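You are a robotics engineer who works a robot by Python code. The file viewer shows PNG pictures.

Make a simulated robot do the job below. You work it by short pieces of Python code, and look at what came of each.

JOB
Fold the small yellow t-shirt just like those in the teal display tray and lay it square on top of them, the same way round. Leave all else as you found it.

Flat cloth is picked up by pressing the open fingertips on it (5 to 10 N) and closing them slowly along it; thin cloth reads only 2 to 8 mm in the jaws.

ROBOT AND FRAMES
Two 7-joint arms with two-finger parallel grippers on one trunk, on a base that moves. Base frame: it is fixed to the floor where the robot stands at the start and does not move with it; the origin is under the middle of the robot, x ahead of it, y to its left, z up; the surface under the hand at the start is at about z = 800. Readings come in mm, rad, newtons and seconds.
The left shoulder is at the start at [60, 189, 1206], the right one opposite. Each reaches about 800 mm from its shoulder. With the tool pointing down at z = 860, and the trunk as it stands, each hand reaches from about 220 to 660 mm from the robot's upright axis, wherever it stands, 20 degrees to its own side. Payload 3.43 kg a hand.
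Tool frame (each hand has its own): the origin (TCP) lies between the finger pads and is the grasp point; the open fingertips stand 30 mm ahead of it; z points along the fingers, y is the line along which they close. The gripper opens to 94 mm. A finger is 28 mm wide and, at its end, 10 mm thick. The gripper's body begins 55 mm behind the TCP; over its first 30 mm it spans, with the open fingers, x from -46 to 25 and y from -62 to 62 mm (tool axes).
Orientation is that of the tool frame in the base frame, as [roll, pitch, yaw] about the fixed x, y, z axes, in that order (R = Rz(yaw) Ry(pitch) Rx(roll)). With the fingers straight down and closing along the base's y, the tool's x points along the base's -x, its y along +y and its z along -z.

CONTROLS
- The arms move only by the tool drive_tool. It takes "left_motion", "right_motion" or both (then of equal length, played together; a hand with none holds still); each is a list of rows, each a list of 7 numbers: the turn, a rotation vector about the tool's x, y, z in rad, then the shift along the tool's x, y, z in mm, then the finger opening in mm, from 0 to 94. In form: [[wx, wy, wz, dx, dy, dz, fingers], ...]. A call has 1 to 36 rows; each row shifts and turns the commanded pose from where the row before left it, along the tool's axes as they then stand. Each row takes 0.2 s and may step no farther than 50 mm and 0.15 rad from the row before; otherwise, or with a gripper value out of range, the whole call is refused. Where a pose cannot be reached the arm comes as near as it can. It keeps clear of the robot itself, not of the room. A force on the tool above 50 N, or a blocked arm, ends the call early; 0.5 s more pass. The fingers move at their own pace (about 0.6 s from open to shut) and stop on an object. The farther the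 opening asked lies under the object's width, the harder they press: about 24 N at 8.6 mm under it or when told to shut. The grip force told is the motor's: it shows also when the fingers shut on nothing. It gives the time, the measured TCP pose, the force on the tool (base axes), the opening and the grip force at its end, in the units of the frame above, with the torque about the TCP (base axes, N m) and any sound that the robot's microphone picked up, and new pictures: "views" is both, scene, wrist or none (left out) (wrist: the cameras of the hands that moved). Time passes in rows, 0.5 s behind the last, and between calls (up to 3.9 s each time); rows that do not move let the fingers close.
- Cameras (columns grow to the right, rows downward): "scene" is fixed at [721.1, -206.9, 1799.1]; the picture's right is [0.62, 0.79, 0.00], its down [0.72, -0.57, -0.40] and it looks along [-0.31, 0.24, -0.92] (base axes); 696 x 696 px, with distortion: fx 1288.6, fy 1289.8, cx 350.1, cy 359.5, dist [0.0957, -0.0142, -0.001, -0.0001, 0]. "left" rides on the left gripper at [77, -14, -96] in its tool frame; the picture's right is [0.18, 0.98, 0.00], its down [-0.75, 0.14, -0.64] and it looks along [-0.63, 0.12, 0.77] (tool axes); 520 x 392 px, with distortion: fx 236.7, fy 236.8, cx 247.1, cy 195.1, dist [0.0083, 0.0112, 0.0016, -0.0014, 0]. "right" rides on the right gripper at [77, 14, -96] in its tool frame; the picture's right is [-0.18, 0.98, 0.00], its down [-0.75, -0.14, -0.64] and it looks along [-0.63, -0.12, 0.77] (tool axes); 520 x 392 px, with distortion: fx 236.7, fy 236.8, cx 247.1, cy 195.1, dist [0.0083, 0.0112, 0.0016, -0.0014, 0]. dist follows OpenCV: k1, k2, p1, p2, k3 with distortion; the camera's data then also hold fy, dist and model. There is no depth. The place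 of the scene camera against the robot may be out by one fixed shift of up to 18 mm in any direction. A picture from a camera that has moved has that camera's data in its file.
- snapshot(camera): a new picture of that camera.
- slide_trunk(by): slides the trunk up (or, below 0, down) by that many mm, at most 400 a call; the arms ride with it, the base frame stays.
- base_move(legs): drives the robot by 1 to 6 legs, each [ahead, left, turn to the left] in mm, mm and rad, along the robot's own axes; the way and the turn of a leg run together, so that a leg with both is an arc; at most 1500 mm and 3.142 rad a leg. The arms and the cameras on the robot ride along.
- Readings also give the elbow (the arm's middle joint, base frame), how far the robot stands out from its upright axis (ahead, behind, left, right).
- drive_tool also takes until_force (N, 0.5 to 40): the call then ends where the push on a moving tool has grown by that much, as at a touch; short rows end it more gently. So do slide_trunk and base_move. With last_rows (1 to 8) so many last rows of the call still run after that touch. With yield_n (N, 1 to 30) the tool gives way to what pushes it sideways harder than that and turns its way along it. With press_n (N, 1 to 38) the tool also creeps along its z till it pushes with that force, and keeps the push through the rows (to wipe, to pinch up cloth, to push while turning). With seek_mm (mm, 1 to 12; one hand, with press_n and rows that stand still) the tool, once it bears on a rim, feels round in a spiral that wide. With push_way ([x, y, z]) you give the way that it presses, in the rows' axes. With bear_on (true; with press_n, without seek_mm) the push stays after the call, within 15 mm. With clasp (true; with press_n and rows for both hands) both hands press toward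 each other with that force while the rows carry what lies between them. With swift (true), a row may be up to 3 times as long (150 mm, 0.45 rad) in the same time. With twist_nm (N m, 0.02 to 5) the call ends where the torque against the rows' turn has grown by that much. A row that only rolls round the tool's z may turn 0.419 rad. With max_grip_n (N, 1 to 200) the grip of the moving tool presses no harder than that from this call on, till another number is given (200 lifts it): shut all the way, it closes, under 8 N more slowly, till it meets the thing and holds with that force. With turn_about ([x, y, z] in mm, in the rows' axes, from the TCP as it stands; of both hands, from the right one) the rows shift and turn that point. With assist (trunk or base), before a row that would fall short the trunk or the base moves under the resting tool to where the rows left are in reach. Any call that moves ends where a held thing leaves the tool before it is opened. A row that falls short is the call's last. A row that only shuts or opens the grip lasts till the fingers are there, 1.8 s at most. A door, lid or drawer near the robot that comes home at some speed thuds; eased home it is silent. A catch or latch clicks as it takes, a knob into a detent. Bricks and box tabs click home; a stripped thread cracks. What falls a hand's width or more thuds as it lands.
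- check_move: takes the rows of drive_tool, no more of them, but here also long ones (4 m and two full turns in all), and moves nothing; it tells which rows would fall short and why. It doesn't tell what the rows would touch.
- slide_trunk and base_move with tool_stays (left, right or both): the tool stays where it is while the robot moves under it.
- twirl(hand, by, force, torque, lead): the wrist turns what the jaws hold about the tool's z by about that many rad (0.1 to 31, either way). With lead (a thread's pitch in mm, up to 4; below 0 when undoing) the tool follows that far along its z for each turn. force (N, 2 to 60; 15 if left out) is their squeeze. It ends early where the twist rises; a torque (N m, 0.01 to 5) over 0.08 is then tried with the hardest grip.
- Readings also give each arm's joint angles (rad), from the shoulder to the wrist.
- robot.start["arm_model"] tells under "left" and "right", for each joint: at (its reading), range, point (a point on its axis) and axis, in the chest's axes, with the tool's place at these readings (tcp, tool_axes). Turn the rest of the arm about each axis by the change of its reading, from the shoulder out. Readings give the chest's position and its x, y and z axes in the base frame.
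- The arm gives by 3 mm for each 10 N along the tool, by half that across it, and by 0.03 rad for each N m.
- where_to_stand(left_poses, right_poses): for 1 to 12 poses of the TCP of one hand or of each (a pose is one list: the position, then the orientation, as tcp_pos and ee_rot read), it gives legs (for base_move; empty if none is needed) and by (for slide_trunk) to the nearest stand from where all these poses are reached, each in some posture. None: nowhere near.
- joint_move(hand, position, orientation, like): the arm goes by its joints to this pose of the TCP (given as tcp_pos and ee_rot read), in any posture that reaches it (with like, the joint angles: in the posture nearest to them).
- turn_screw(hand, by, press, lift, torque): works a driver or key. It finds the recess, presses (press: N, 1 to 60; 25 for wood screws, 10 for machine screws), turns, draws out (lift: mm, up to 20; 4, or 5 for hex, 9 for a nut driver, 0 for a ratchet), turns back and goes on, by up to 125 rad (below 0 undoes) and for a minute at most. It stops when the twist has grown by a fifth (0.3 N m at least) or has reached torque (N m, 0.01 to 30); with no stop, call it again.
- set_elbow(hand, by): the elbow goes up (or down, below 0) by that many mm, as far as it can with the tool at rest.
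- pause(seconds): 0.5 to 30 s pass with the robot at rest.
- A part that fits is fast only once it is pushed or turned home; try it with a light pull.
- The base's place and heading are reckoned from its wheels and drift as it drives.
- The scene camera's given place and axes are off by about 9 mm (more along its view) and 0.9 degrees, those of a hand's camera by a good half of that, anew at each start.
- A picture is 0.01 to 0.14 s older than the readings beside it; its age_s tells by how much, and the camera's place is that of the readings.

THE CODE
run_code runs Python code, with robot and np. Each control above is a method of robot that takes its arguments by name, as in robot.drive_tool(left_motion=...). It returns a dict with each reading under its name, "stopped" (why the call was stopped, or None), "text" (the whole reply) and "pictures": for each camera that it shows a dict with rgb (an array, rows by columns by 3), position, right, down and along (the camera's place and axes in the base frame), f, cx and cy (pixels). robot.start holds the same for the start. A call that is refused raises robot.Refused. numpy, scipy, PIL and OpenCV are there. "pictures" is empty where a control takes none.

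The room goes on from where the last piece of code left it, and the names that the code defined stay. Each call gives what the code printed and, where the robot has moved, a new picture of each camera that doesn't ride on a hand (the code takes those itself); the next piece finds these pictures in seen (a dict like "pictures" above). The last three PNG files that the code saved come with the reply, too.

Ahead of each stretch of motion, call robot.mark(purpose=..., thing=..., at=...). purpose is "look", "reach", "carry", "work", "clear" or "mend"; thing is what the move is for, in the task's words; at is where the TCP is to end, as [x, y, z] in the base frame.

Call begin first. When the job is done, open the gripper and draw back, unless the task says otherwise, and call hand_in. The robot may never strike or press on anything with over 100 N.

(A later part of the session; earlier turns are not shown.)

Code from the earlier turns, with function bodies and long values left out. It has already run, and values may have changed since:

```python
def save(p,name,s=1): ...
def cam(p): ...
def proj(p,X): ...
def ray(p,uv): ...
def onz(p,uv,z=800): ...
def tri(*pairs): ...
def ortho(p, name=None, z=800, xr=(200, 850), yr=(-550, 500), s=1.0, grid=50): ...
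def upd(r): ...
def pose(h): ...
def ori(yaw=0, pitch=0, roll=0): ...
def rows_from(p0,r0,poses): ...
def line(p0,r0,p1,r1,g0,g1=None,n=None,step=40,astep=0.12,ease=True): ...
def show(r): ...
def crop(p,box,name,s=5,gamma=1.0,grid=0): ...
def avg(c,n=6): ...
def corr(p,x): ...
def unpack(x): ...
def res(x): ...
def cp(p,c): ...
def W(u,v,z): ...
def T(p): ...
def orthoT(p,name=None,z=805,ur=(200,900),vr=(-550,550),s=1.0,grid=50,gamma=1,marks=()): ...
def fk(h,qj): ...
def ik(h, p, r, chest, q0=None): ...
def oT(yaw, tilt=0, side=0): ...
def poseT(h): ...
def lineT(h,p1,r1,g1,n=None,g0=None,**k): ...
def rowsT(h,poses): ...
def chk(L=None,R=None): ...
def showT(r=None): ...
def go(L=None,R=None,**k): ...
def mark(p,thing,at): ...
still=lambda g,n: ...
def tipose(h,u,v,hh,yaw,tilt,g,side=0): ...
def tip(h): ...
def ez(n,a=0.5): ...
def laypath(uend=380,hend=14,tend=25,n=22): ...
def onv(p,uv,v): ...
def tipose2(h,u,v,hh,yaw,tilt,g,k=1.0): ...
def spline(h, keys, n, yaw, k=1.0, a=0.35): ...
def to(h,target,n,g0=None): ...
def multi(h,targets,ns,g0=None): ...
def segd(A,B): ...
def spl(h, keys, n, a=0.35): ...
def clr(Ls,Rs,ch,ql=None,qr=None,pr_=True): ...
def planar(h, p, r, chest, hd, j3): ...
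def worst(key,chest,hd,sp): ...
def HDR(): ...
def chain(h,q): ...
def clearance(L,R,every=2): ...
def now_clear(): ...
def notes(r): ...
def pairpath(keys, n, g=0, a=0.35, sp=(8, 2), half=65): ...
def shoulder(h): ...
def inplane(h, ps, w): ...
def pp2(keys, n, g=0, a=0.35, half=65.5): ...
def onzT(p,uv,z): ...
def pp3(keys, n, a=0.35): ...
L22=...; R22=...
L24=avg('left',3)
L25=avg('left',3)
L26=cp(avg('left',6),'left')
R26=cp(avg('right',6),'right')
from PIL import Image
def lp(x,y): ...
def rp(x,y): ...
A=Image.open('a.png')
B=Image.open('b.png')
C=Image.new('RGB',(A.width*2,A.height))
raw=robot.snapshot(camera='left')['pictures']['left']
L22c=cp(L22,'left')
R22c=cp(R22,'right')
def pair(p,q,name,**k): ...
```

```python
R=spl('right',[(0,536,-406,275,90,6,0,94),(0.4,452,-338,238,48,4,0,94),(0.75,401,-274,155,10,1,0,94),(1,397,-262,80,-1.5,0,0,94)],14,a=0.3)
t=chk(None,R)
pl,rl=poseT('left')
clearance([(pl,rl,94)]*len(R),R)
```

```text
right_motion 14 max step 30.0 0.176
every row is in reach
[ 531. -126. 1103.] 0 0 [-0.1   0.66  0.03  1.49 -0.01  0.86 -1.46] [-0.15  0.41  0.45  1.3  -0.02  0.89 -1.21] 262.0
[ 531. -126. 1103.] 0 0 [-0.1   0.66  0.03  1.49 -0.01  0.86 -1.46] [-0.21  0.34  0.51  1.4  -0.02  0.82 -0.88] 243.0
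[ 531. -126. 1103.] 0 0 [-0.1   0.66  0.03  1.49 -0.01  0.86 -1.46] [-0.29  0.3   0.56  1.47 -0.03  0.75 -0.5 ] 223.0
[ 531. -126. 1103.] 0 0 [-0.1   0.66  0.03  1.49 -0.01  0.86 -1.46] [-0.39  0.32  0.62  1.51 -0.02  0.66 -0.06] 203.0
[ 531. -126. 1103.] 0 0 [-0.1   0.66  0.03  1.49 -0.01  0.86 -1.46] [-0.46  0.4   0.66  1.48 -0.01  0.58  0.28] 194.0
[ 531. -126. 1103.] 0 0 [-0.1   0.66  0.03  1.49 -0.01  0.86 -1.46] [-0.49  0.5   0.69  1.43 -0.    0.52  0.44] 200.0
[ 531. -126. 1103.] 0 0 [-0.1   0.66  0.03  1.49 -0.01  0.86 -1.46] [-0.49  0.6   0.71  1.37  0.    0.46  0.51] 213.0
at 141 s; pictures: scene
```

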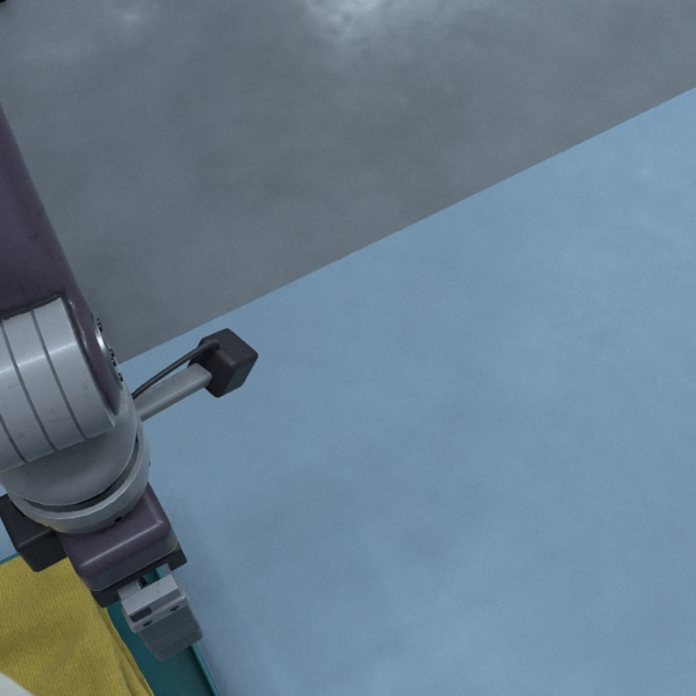

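```python
R=spl('right',[(0,536,-406,275,90,6,0,94),(0.42,450,-336,238,48,4,0,94),(0.78,398,-273,152,12,1,0,94),(1,394,-262,78,-1.5,0,0,94)],16,a=0.25)
t=chk(None,R)
rows=np.array(rowsT('right',R)); assert np.linalg.norm(rows[:,:3],axis=1).max()<0.15
mark('reach','yellow t-shirt (folded end, to square it on the stack)',(397,-262,913))
r=go(None,R); notes(r)
R27=cp(avg('right',6),'right'); L27=cp(avg('left',6),'left')
crop(R27,(0,0,520,392),'R27.png',s=2)
crop(L27,(60,40,380,280),'L27.png',s=3)
print(tip('right'))
```

```text
right_motion 16 max step 25.1 0.133
every row is in reach
left [ 531.  -125.6 1102.6] z [ 0.1  -0.01 -0.99] y [ 0.99 -0.    0.1 ] F [-0.2  0.2  0. ] w 94.1 0.1 q [-0.1   0.65  0.03  1.5  -0.01  0.85 -1.46]
right [ 397.7 -261.8  911.7] z [ 0. -0. -1.] y [ 0.03  1.   -0.  ] F [0.  0.4 0.2] w 94.1 0.0 q [-0.5   0.59  0.71  1.38 -0.01  0.45  0.52]
t 144.4 stopped None chest [-56.5, -252.7, 1206.1]
215.0 ['stops so far: 1']
[ 394.71329041 -261.86695388   77.00025361]
at 144 s; pictures: scene, R27.png, L27.png
```

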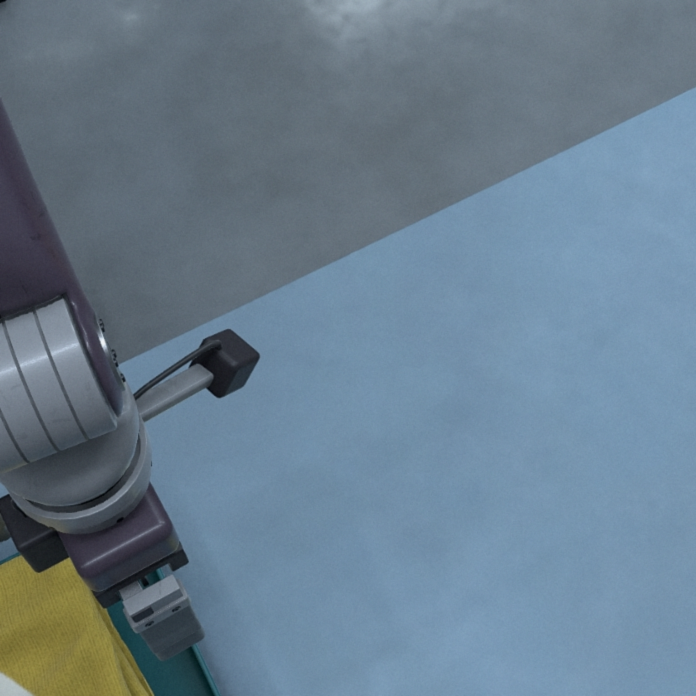

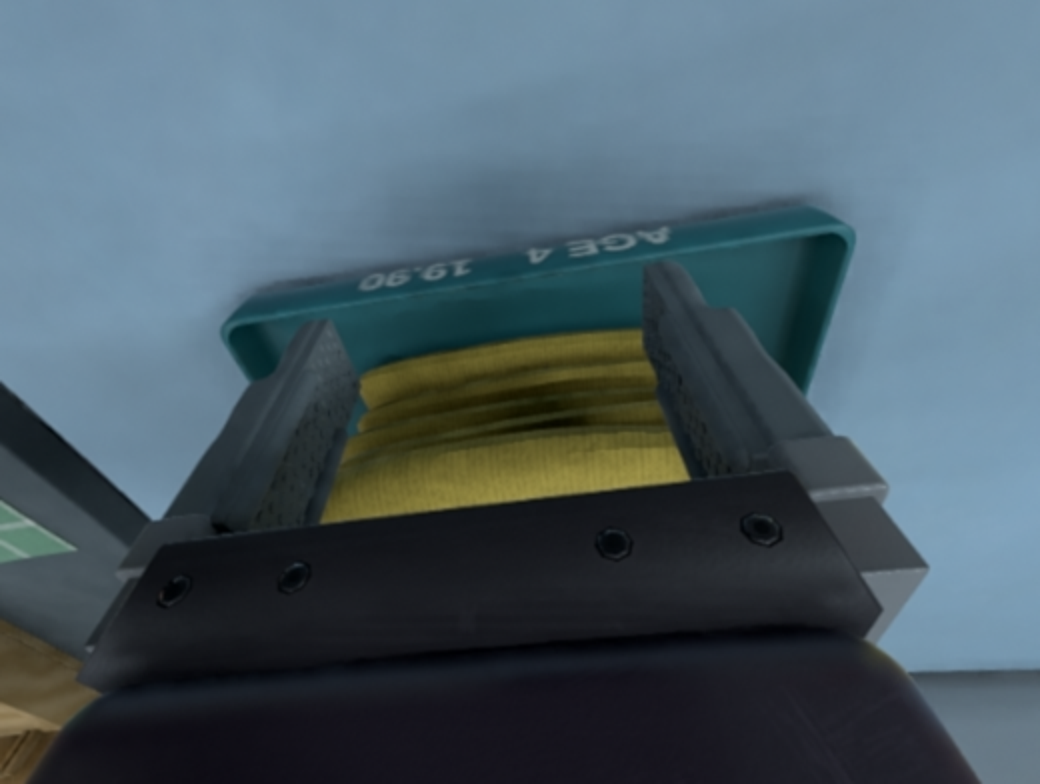

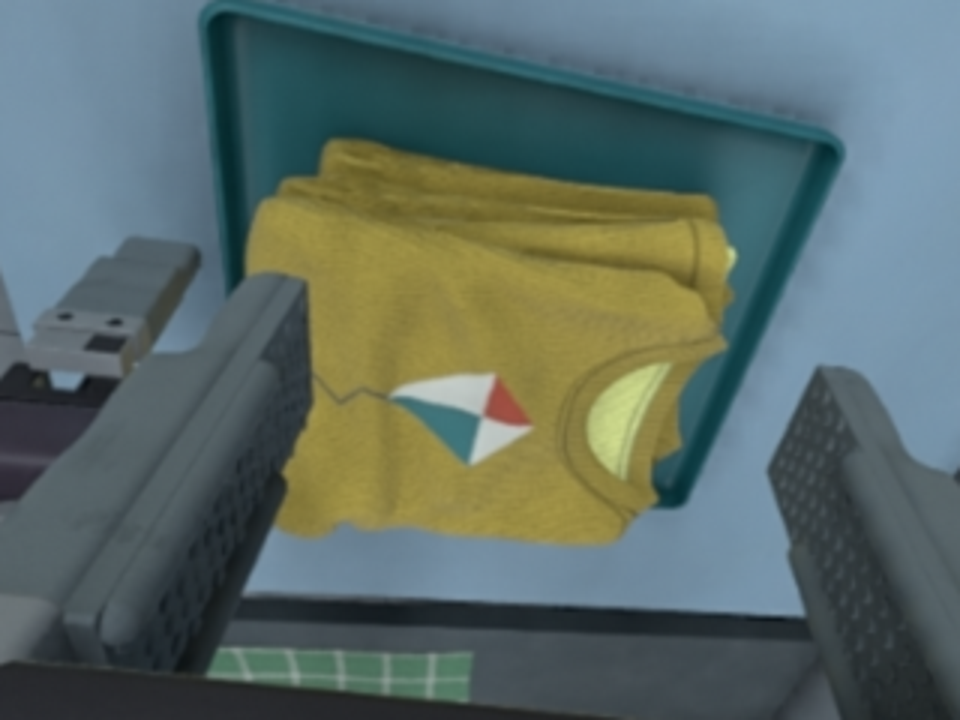

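```python
crop(R27,(150,140,370,280),'a.png',s=5,gamma=0.7)
def r2(x,y): return (x/2-0.5,y/2-0.5)
for nm,uv,z in [('bottom shirt lower edge mid',(520,338),808),('bottom R',(400,362),808),('bottom L',(635,331),808),('mine lower edge mid',(540,433),886),('mine R',(390,455),886),('mine L',(660,431),886)]:
    print(nm,onzT(R27,r2(*uv),z))
def l3(x,y): return (60+x/3-0.5,40+y/3-0.5)
print('right hand left fingertip front corner', onzT(L27,l3(200,252),880), 'my edge',onzT(L27,l3(246,262),892))
orthoT(L27,'b.png',z=885,ur=(360,520),vr=(-280,-130),s=5,grid=10)
print(T(R27['position']))
```

```text
bottom shirt lower edge mid [ 449. -258.  808.]
bottom R [ 451. -323.  808.]
bottom L [ 457. -201.  808.]
mine lower edge mid [ 442. -252.  886.]
mine R [ 442. -311.  886.]
mine L [ 450. -209.  886.]
right hand left fingertip front corner [ 404. -210.  880.] my edge [ 426. -206.  892.]
[ 318.39421054 -243.49300644 1012.27274809]
at 144 s; pictures: a.png, b.png
```

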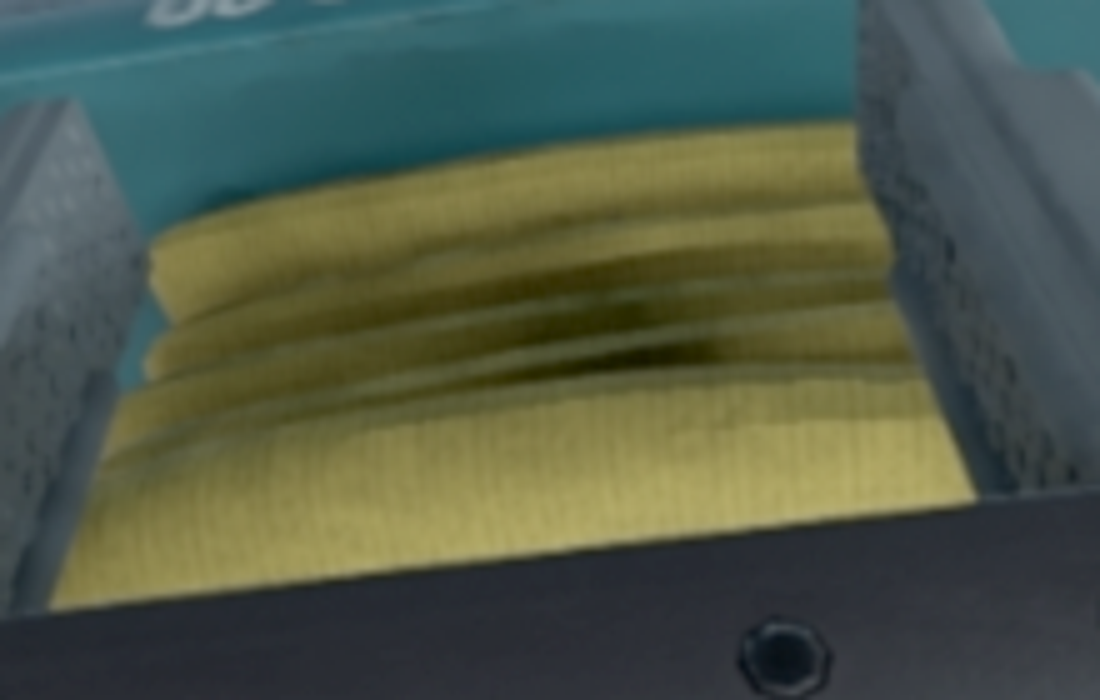

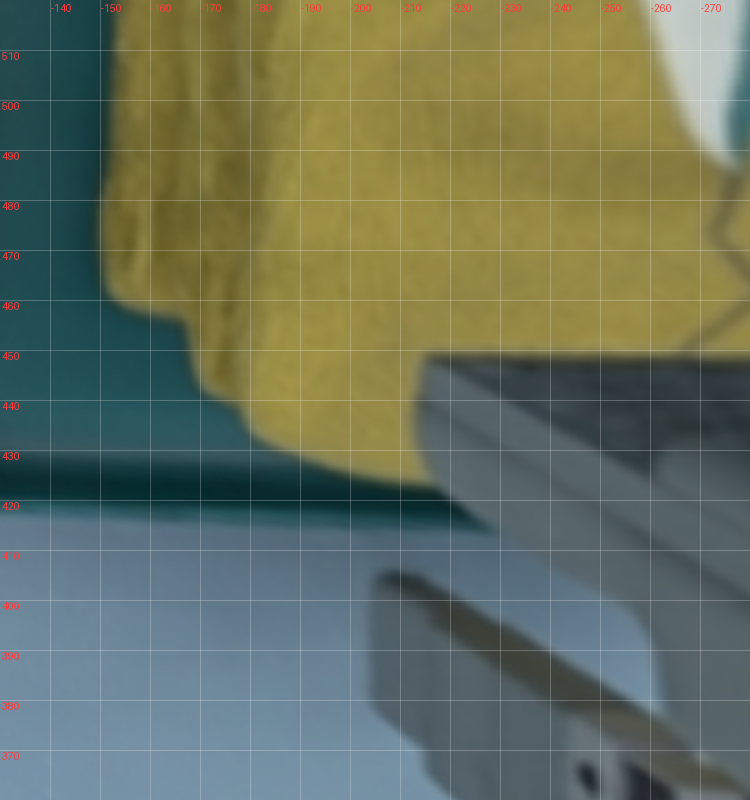

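```python
R=spl('right',[(0,394.7,-262,77,-1.5,0,0,94),(0.5,414,-262,75.5,-1.5,0,0,94),(1,430.5,-262,75,-1.5,0,0,94)],8,a=0.5)
mark('work','yellow t-shirt (push its folded end flush with the stack)',(433.5,-262,910))
r=go(None,R); notes(r)
R28=cp(avg('right',6),'right'); L28=cp(avg('left',6),'left')
crop(R28,(150,140,370,280),'R28.png',s=5,gamma=0.7)
pair(L27,L28,'ab.png',z=885,ur=(390,700),vr=(-400,-130),s=2.6,grid=20)
print(tip('right'))
```

```text
left [ 530.9 -125.6 1102.6] z [ 0.1  -0.01 -0.99] y [ 0.99 -0.    0.1 ] F [-0.   0.1  0.1] w 94.1 0.1 q [-0.1   0.65  0.03  1.5  -0.01  0.85 -1.46]
right [ 432.8 -262.4  910.1] z [ 0. -0. -1.] y [ 0.02  1.   -0.  ] F [-1.2  0.9  0.7] w 94.1 0.9 q [-0.46  0.69  0.65  1.27 -0.    0.53  0.48]
t 146.2 stopped None chest [-56.6, -252.7, 1206.1]
199.0 ['stops so far: 1']
[ 429.89672272 -262.40843714   75.40009805]
at 146 s; pictures: scene, R28.png, a.png, ab.png
```

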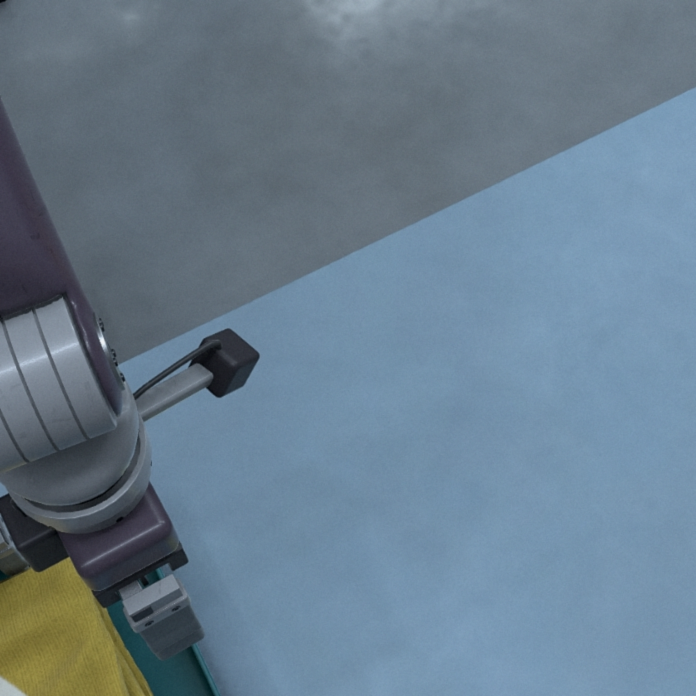

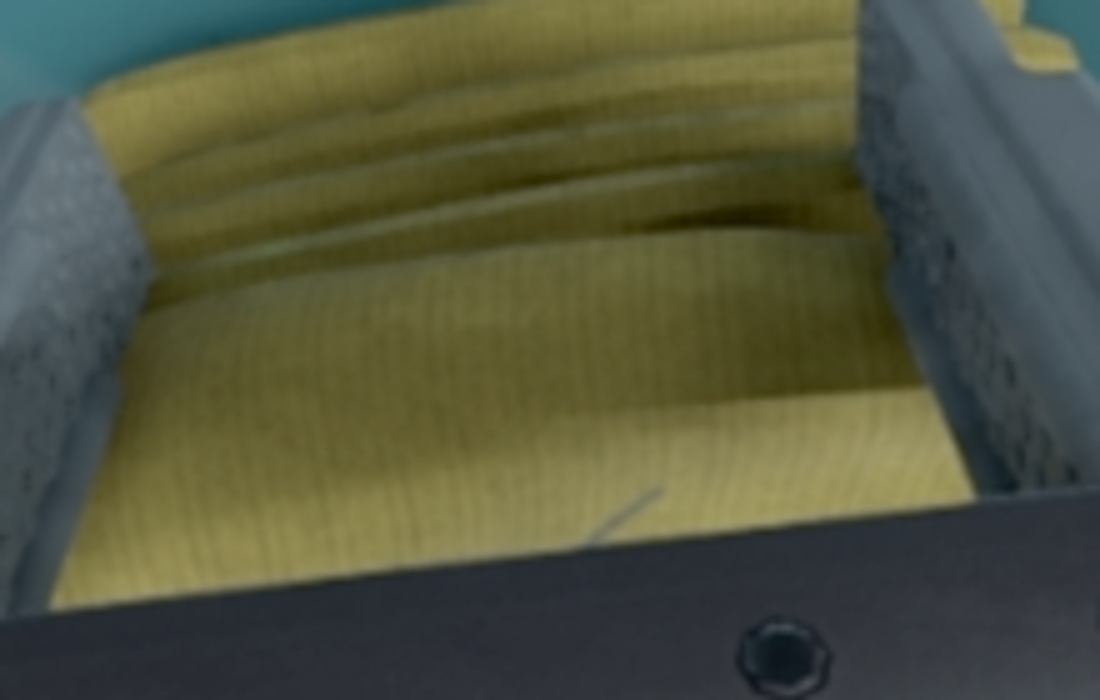

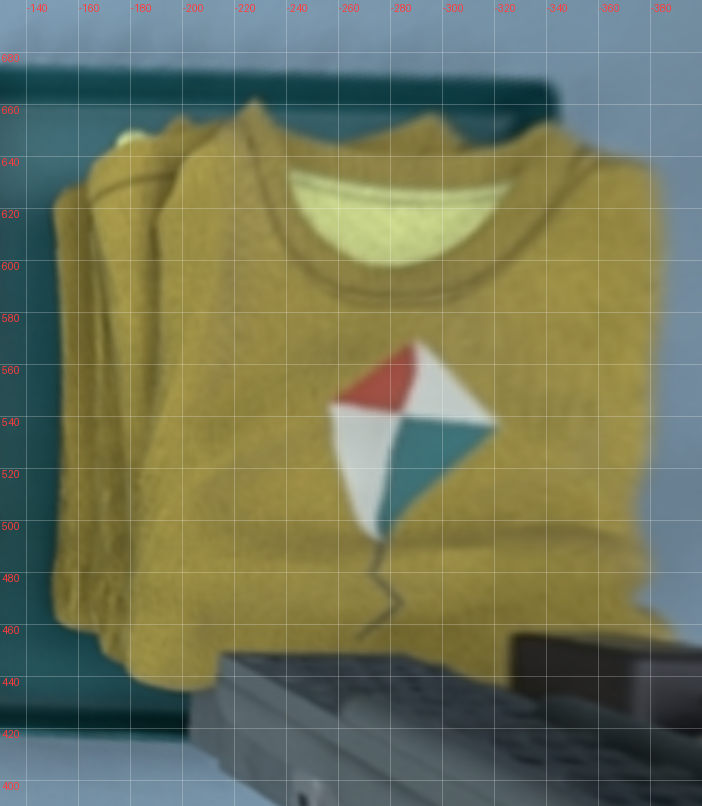

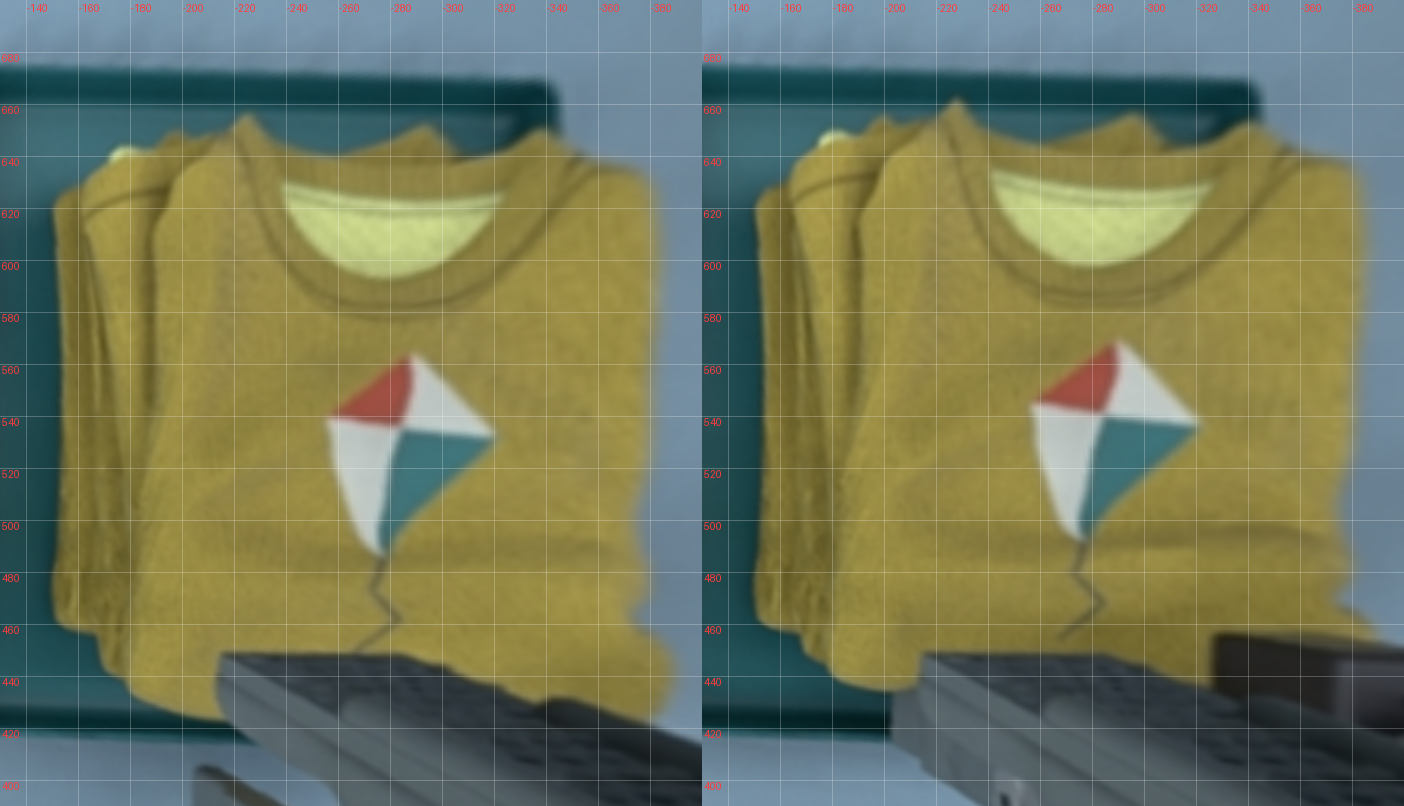

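```python
R=spl('right',[(0,430,-262.4,75.4,-1.5,0,0,94),(0.28,402,-263,80,-1.5,0,0,94),(0.55,392,-268,145,-1,0,0,94),(1,388,-278,275,0,0,0,94)],10,a=0.4)
t=chk(None,R)
pl,rl=poseT('left')
clearance([(pl,rl,94)]*len(R),R)
mark('clear','yellow t-shirt',(391,-278,1110))
r=go(None,R); notes(r)
R29=cp(avg('right',6),'right'); L29=cp(avg('left',6),'left')
crop(R29,(140,100,380,280),'R29.png',s=4.5)
crop(L29,(120,40,380,280),'L29.png',s=4)
orthoT(R29,'oR.png',z=895,ur=(380,720),vr=(-430,-100),s=3,grid=50)
```

```text
right_motion 10 max step 35.6 0.005
every row is in reach
[ 531. -126. 1103.] 0 0 [-0.1   0.66  0.03  1.49 -0.01  0.86 -1.46] [-0.47  0.64  0.68  1.33  0.    0.49  0.49] 207.0
[ 531. -126. 1103.] 0 0 [-0.1   0.66  0.03  1.49 -0.01  0.86 -1.46] [-0.48  0.56  0.7   1.4   0.    0.49  0.5 ] 208.0
[ 531. -126. 1103.] 0 0 [-0.1   0.66  0.03  1.49 -0.01  0.86 -1.46] [-0.48  0.38  0.65  1.51  0.    0.6   0.48] 193.0
[ 531. -126. 1103.] 0 0 [-0.1   0.66  0.03  1.49 -0.01  0.86 -1.46] [-0.47  0.25  0.59  1.55  0.    0.75  0.47] 187.0
[ 531. -126. 1103.] 0 0 [-0.1   0.66  0.03  1.49 -0.01  0.86 -1.46] [-0.46  0.18  0.53  1.56  0.    0.88  0.45] 174.0
left [ 530.9 -125.8 1102.6] z [ 0.1  -0.01 -0.99] y [ 0.99 -0.    0.1 ] F [-0.1  0.1  0.1] w 94.1 0.0 q [-0.1   0.65  0.03  1.5  -0.    0.86 -1.46]
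right [ 392.  -278.4 1110.4] z [ 0.  0. -1.] y [0. 1. 0.] F [ 0.   0.4 -0.1] w 94.1 0.0 q [-0.47  0.18  0.52  1.56  0.    0.88  0.46]
t 148.8 stopped None chest [-56.9, -252.8, 1206.1]
174.0 ['stops so far: 1']
Traceback (most recent call last):
  File "code91", line 8, in <module>
    crop(R29,(140,100,380,280),'R29.png',s=4.5)
    ~~~~^^^^^^^^^^^^^^^^^^^^^^^^^^^^^^^^^^^^^^^
  File "code5", line 5, in crop
    I=Image.fromarray(a).resize((a.shape[1]*s,a.shape[0]*s),Image.BICUBIC)
TypeError: 'float' object cannot be interpreted as an integer
at 149 s; pictures: scene
```

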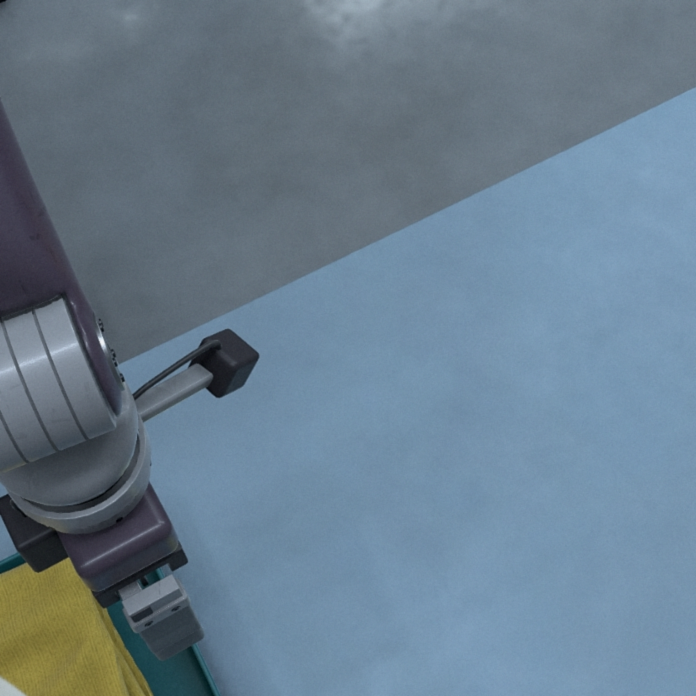

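```python
crop(R29,(130,90,390,290),'R29.png',s=4)
crop(L29,(120,40,380,280),'L29.png',s=4)
orthoT(R29,'oR.png',z=895,ur=(380,720),vr=(-430,-100),s=3,grid=50)
```

```text
at 149 s; pictures: R29.png, L29.png, oR.png
```

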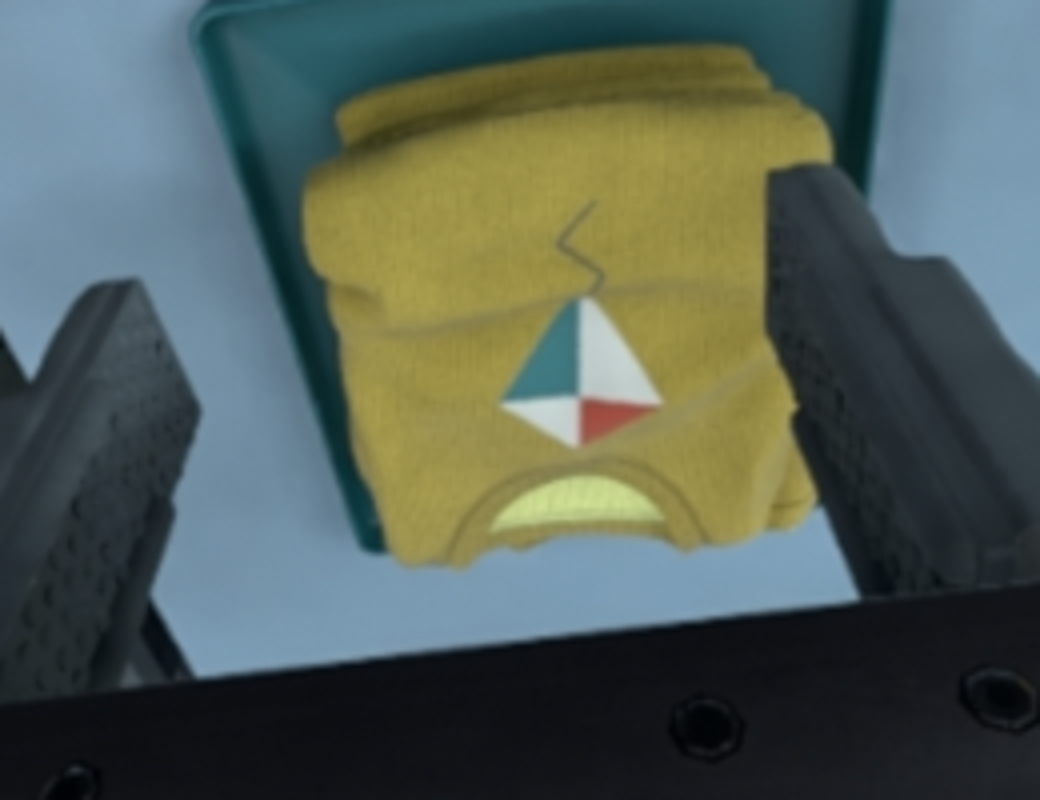

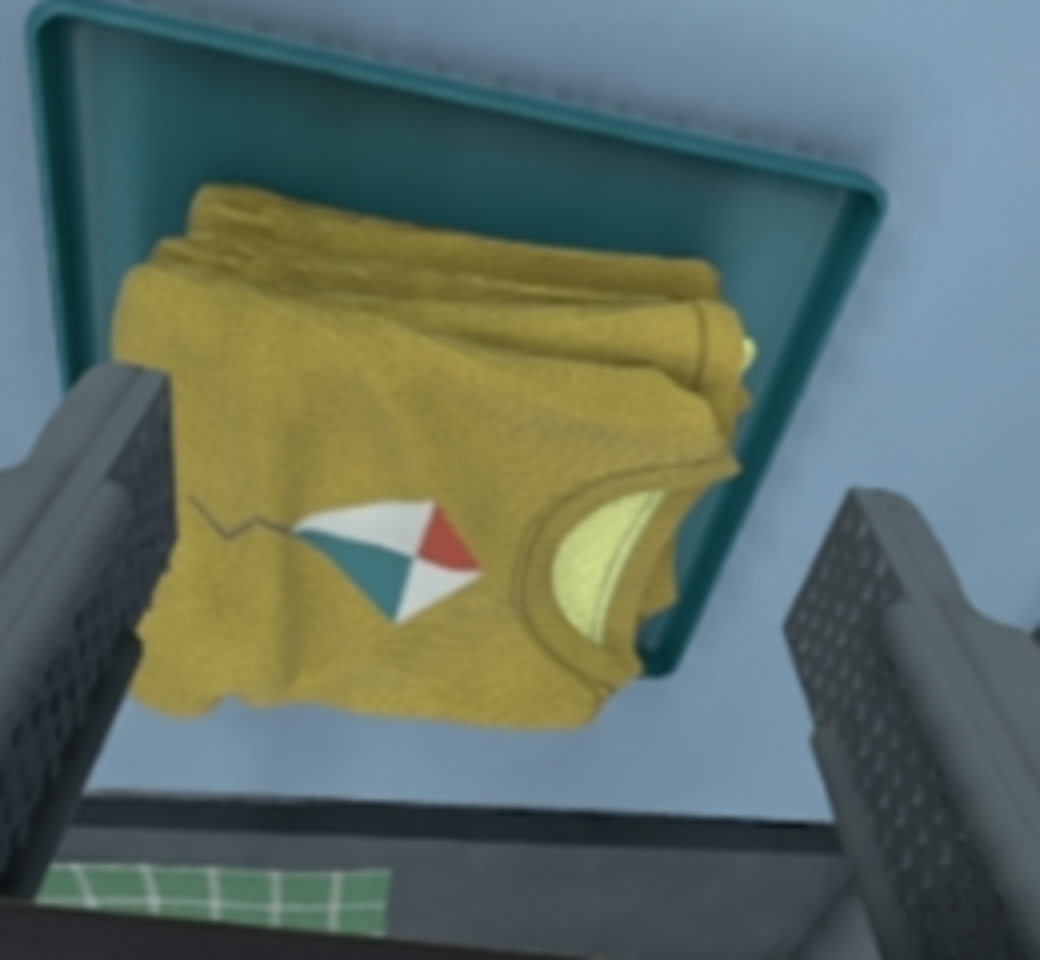

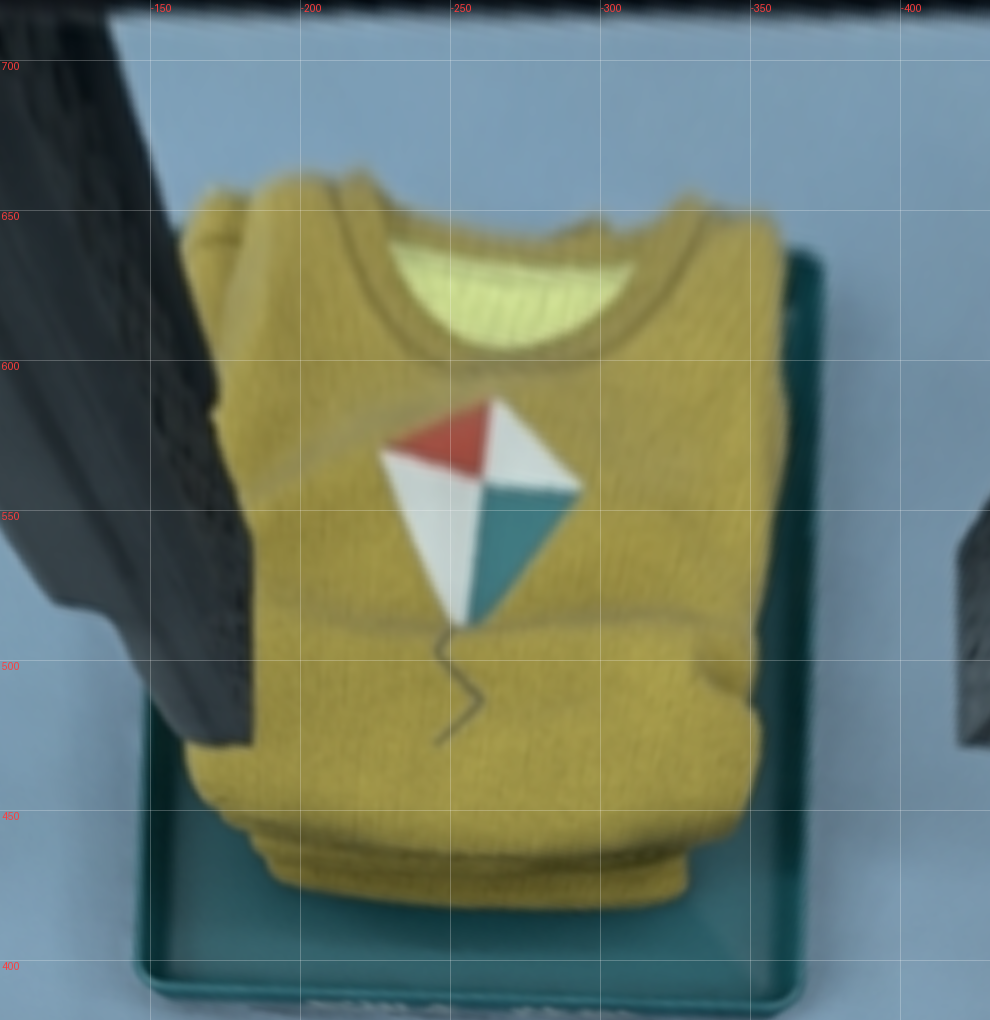

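Request:
hand_in()

```text
Handed in.
```

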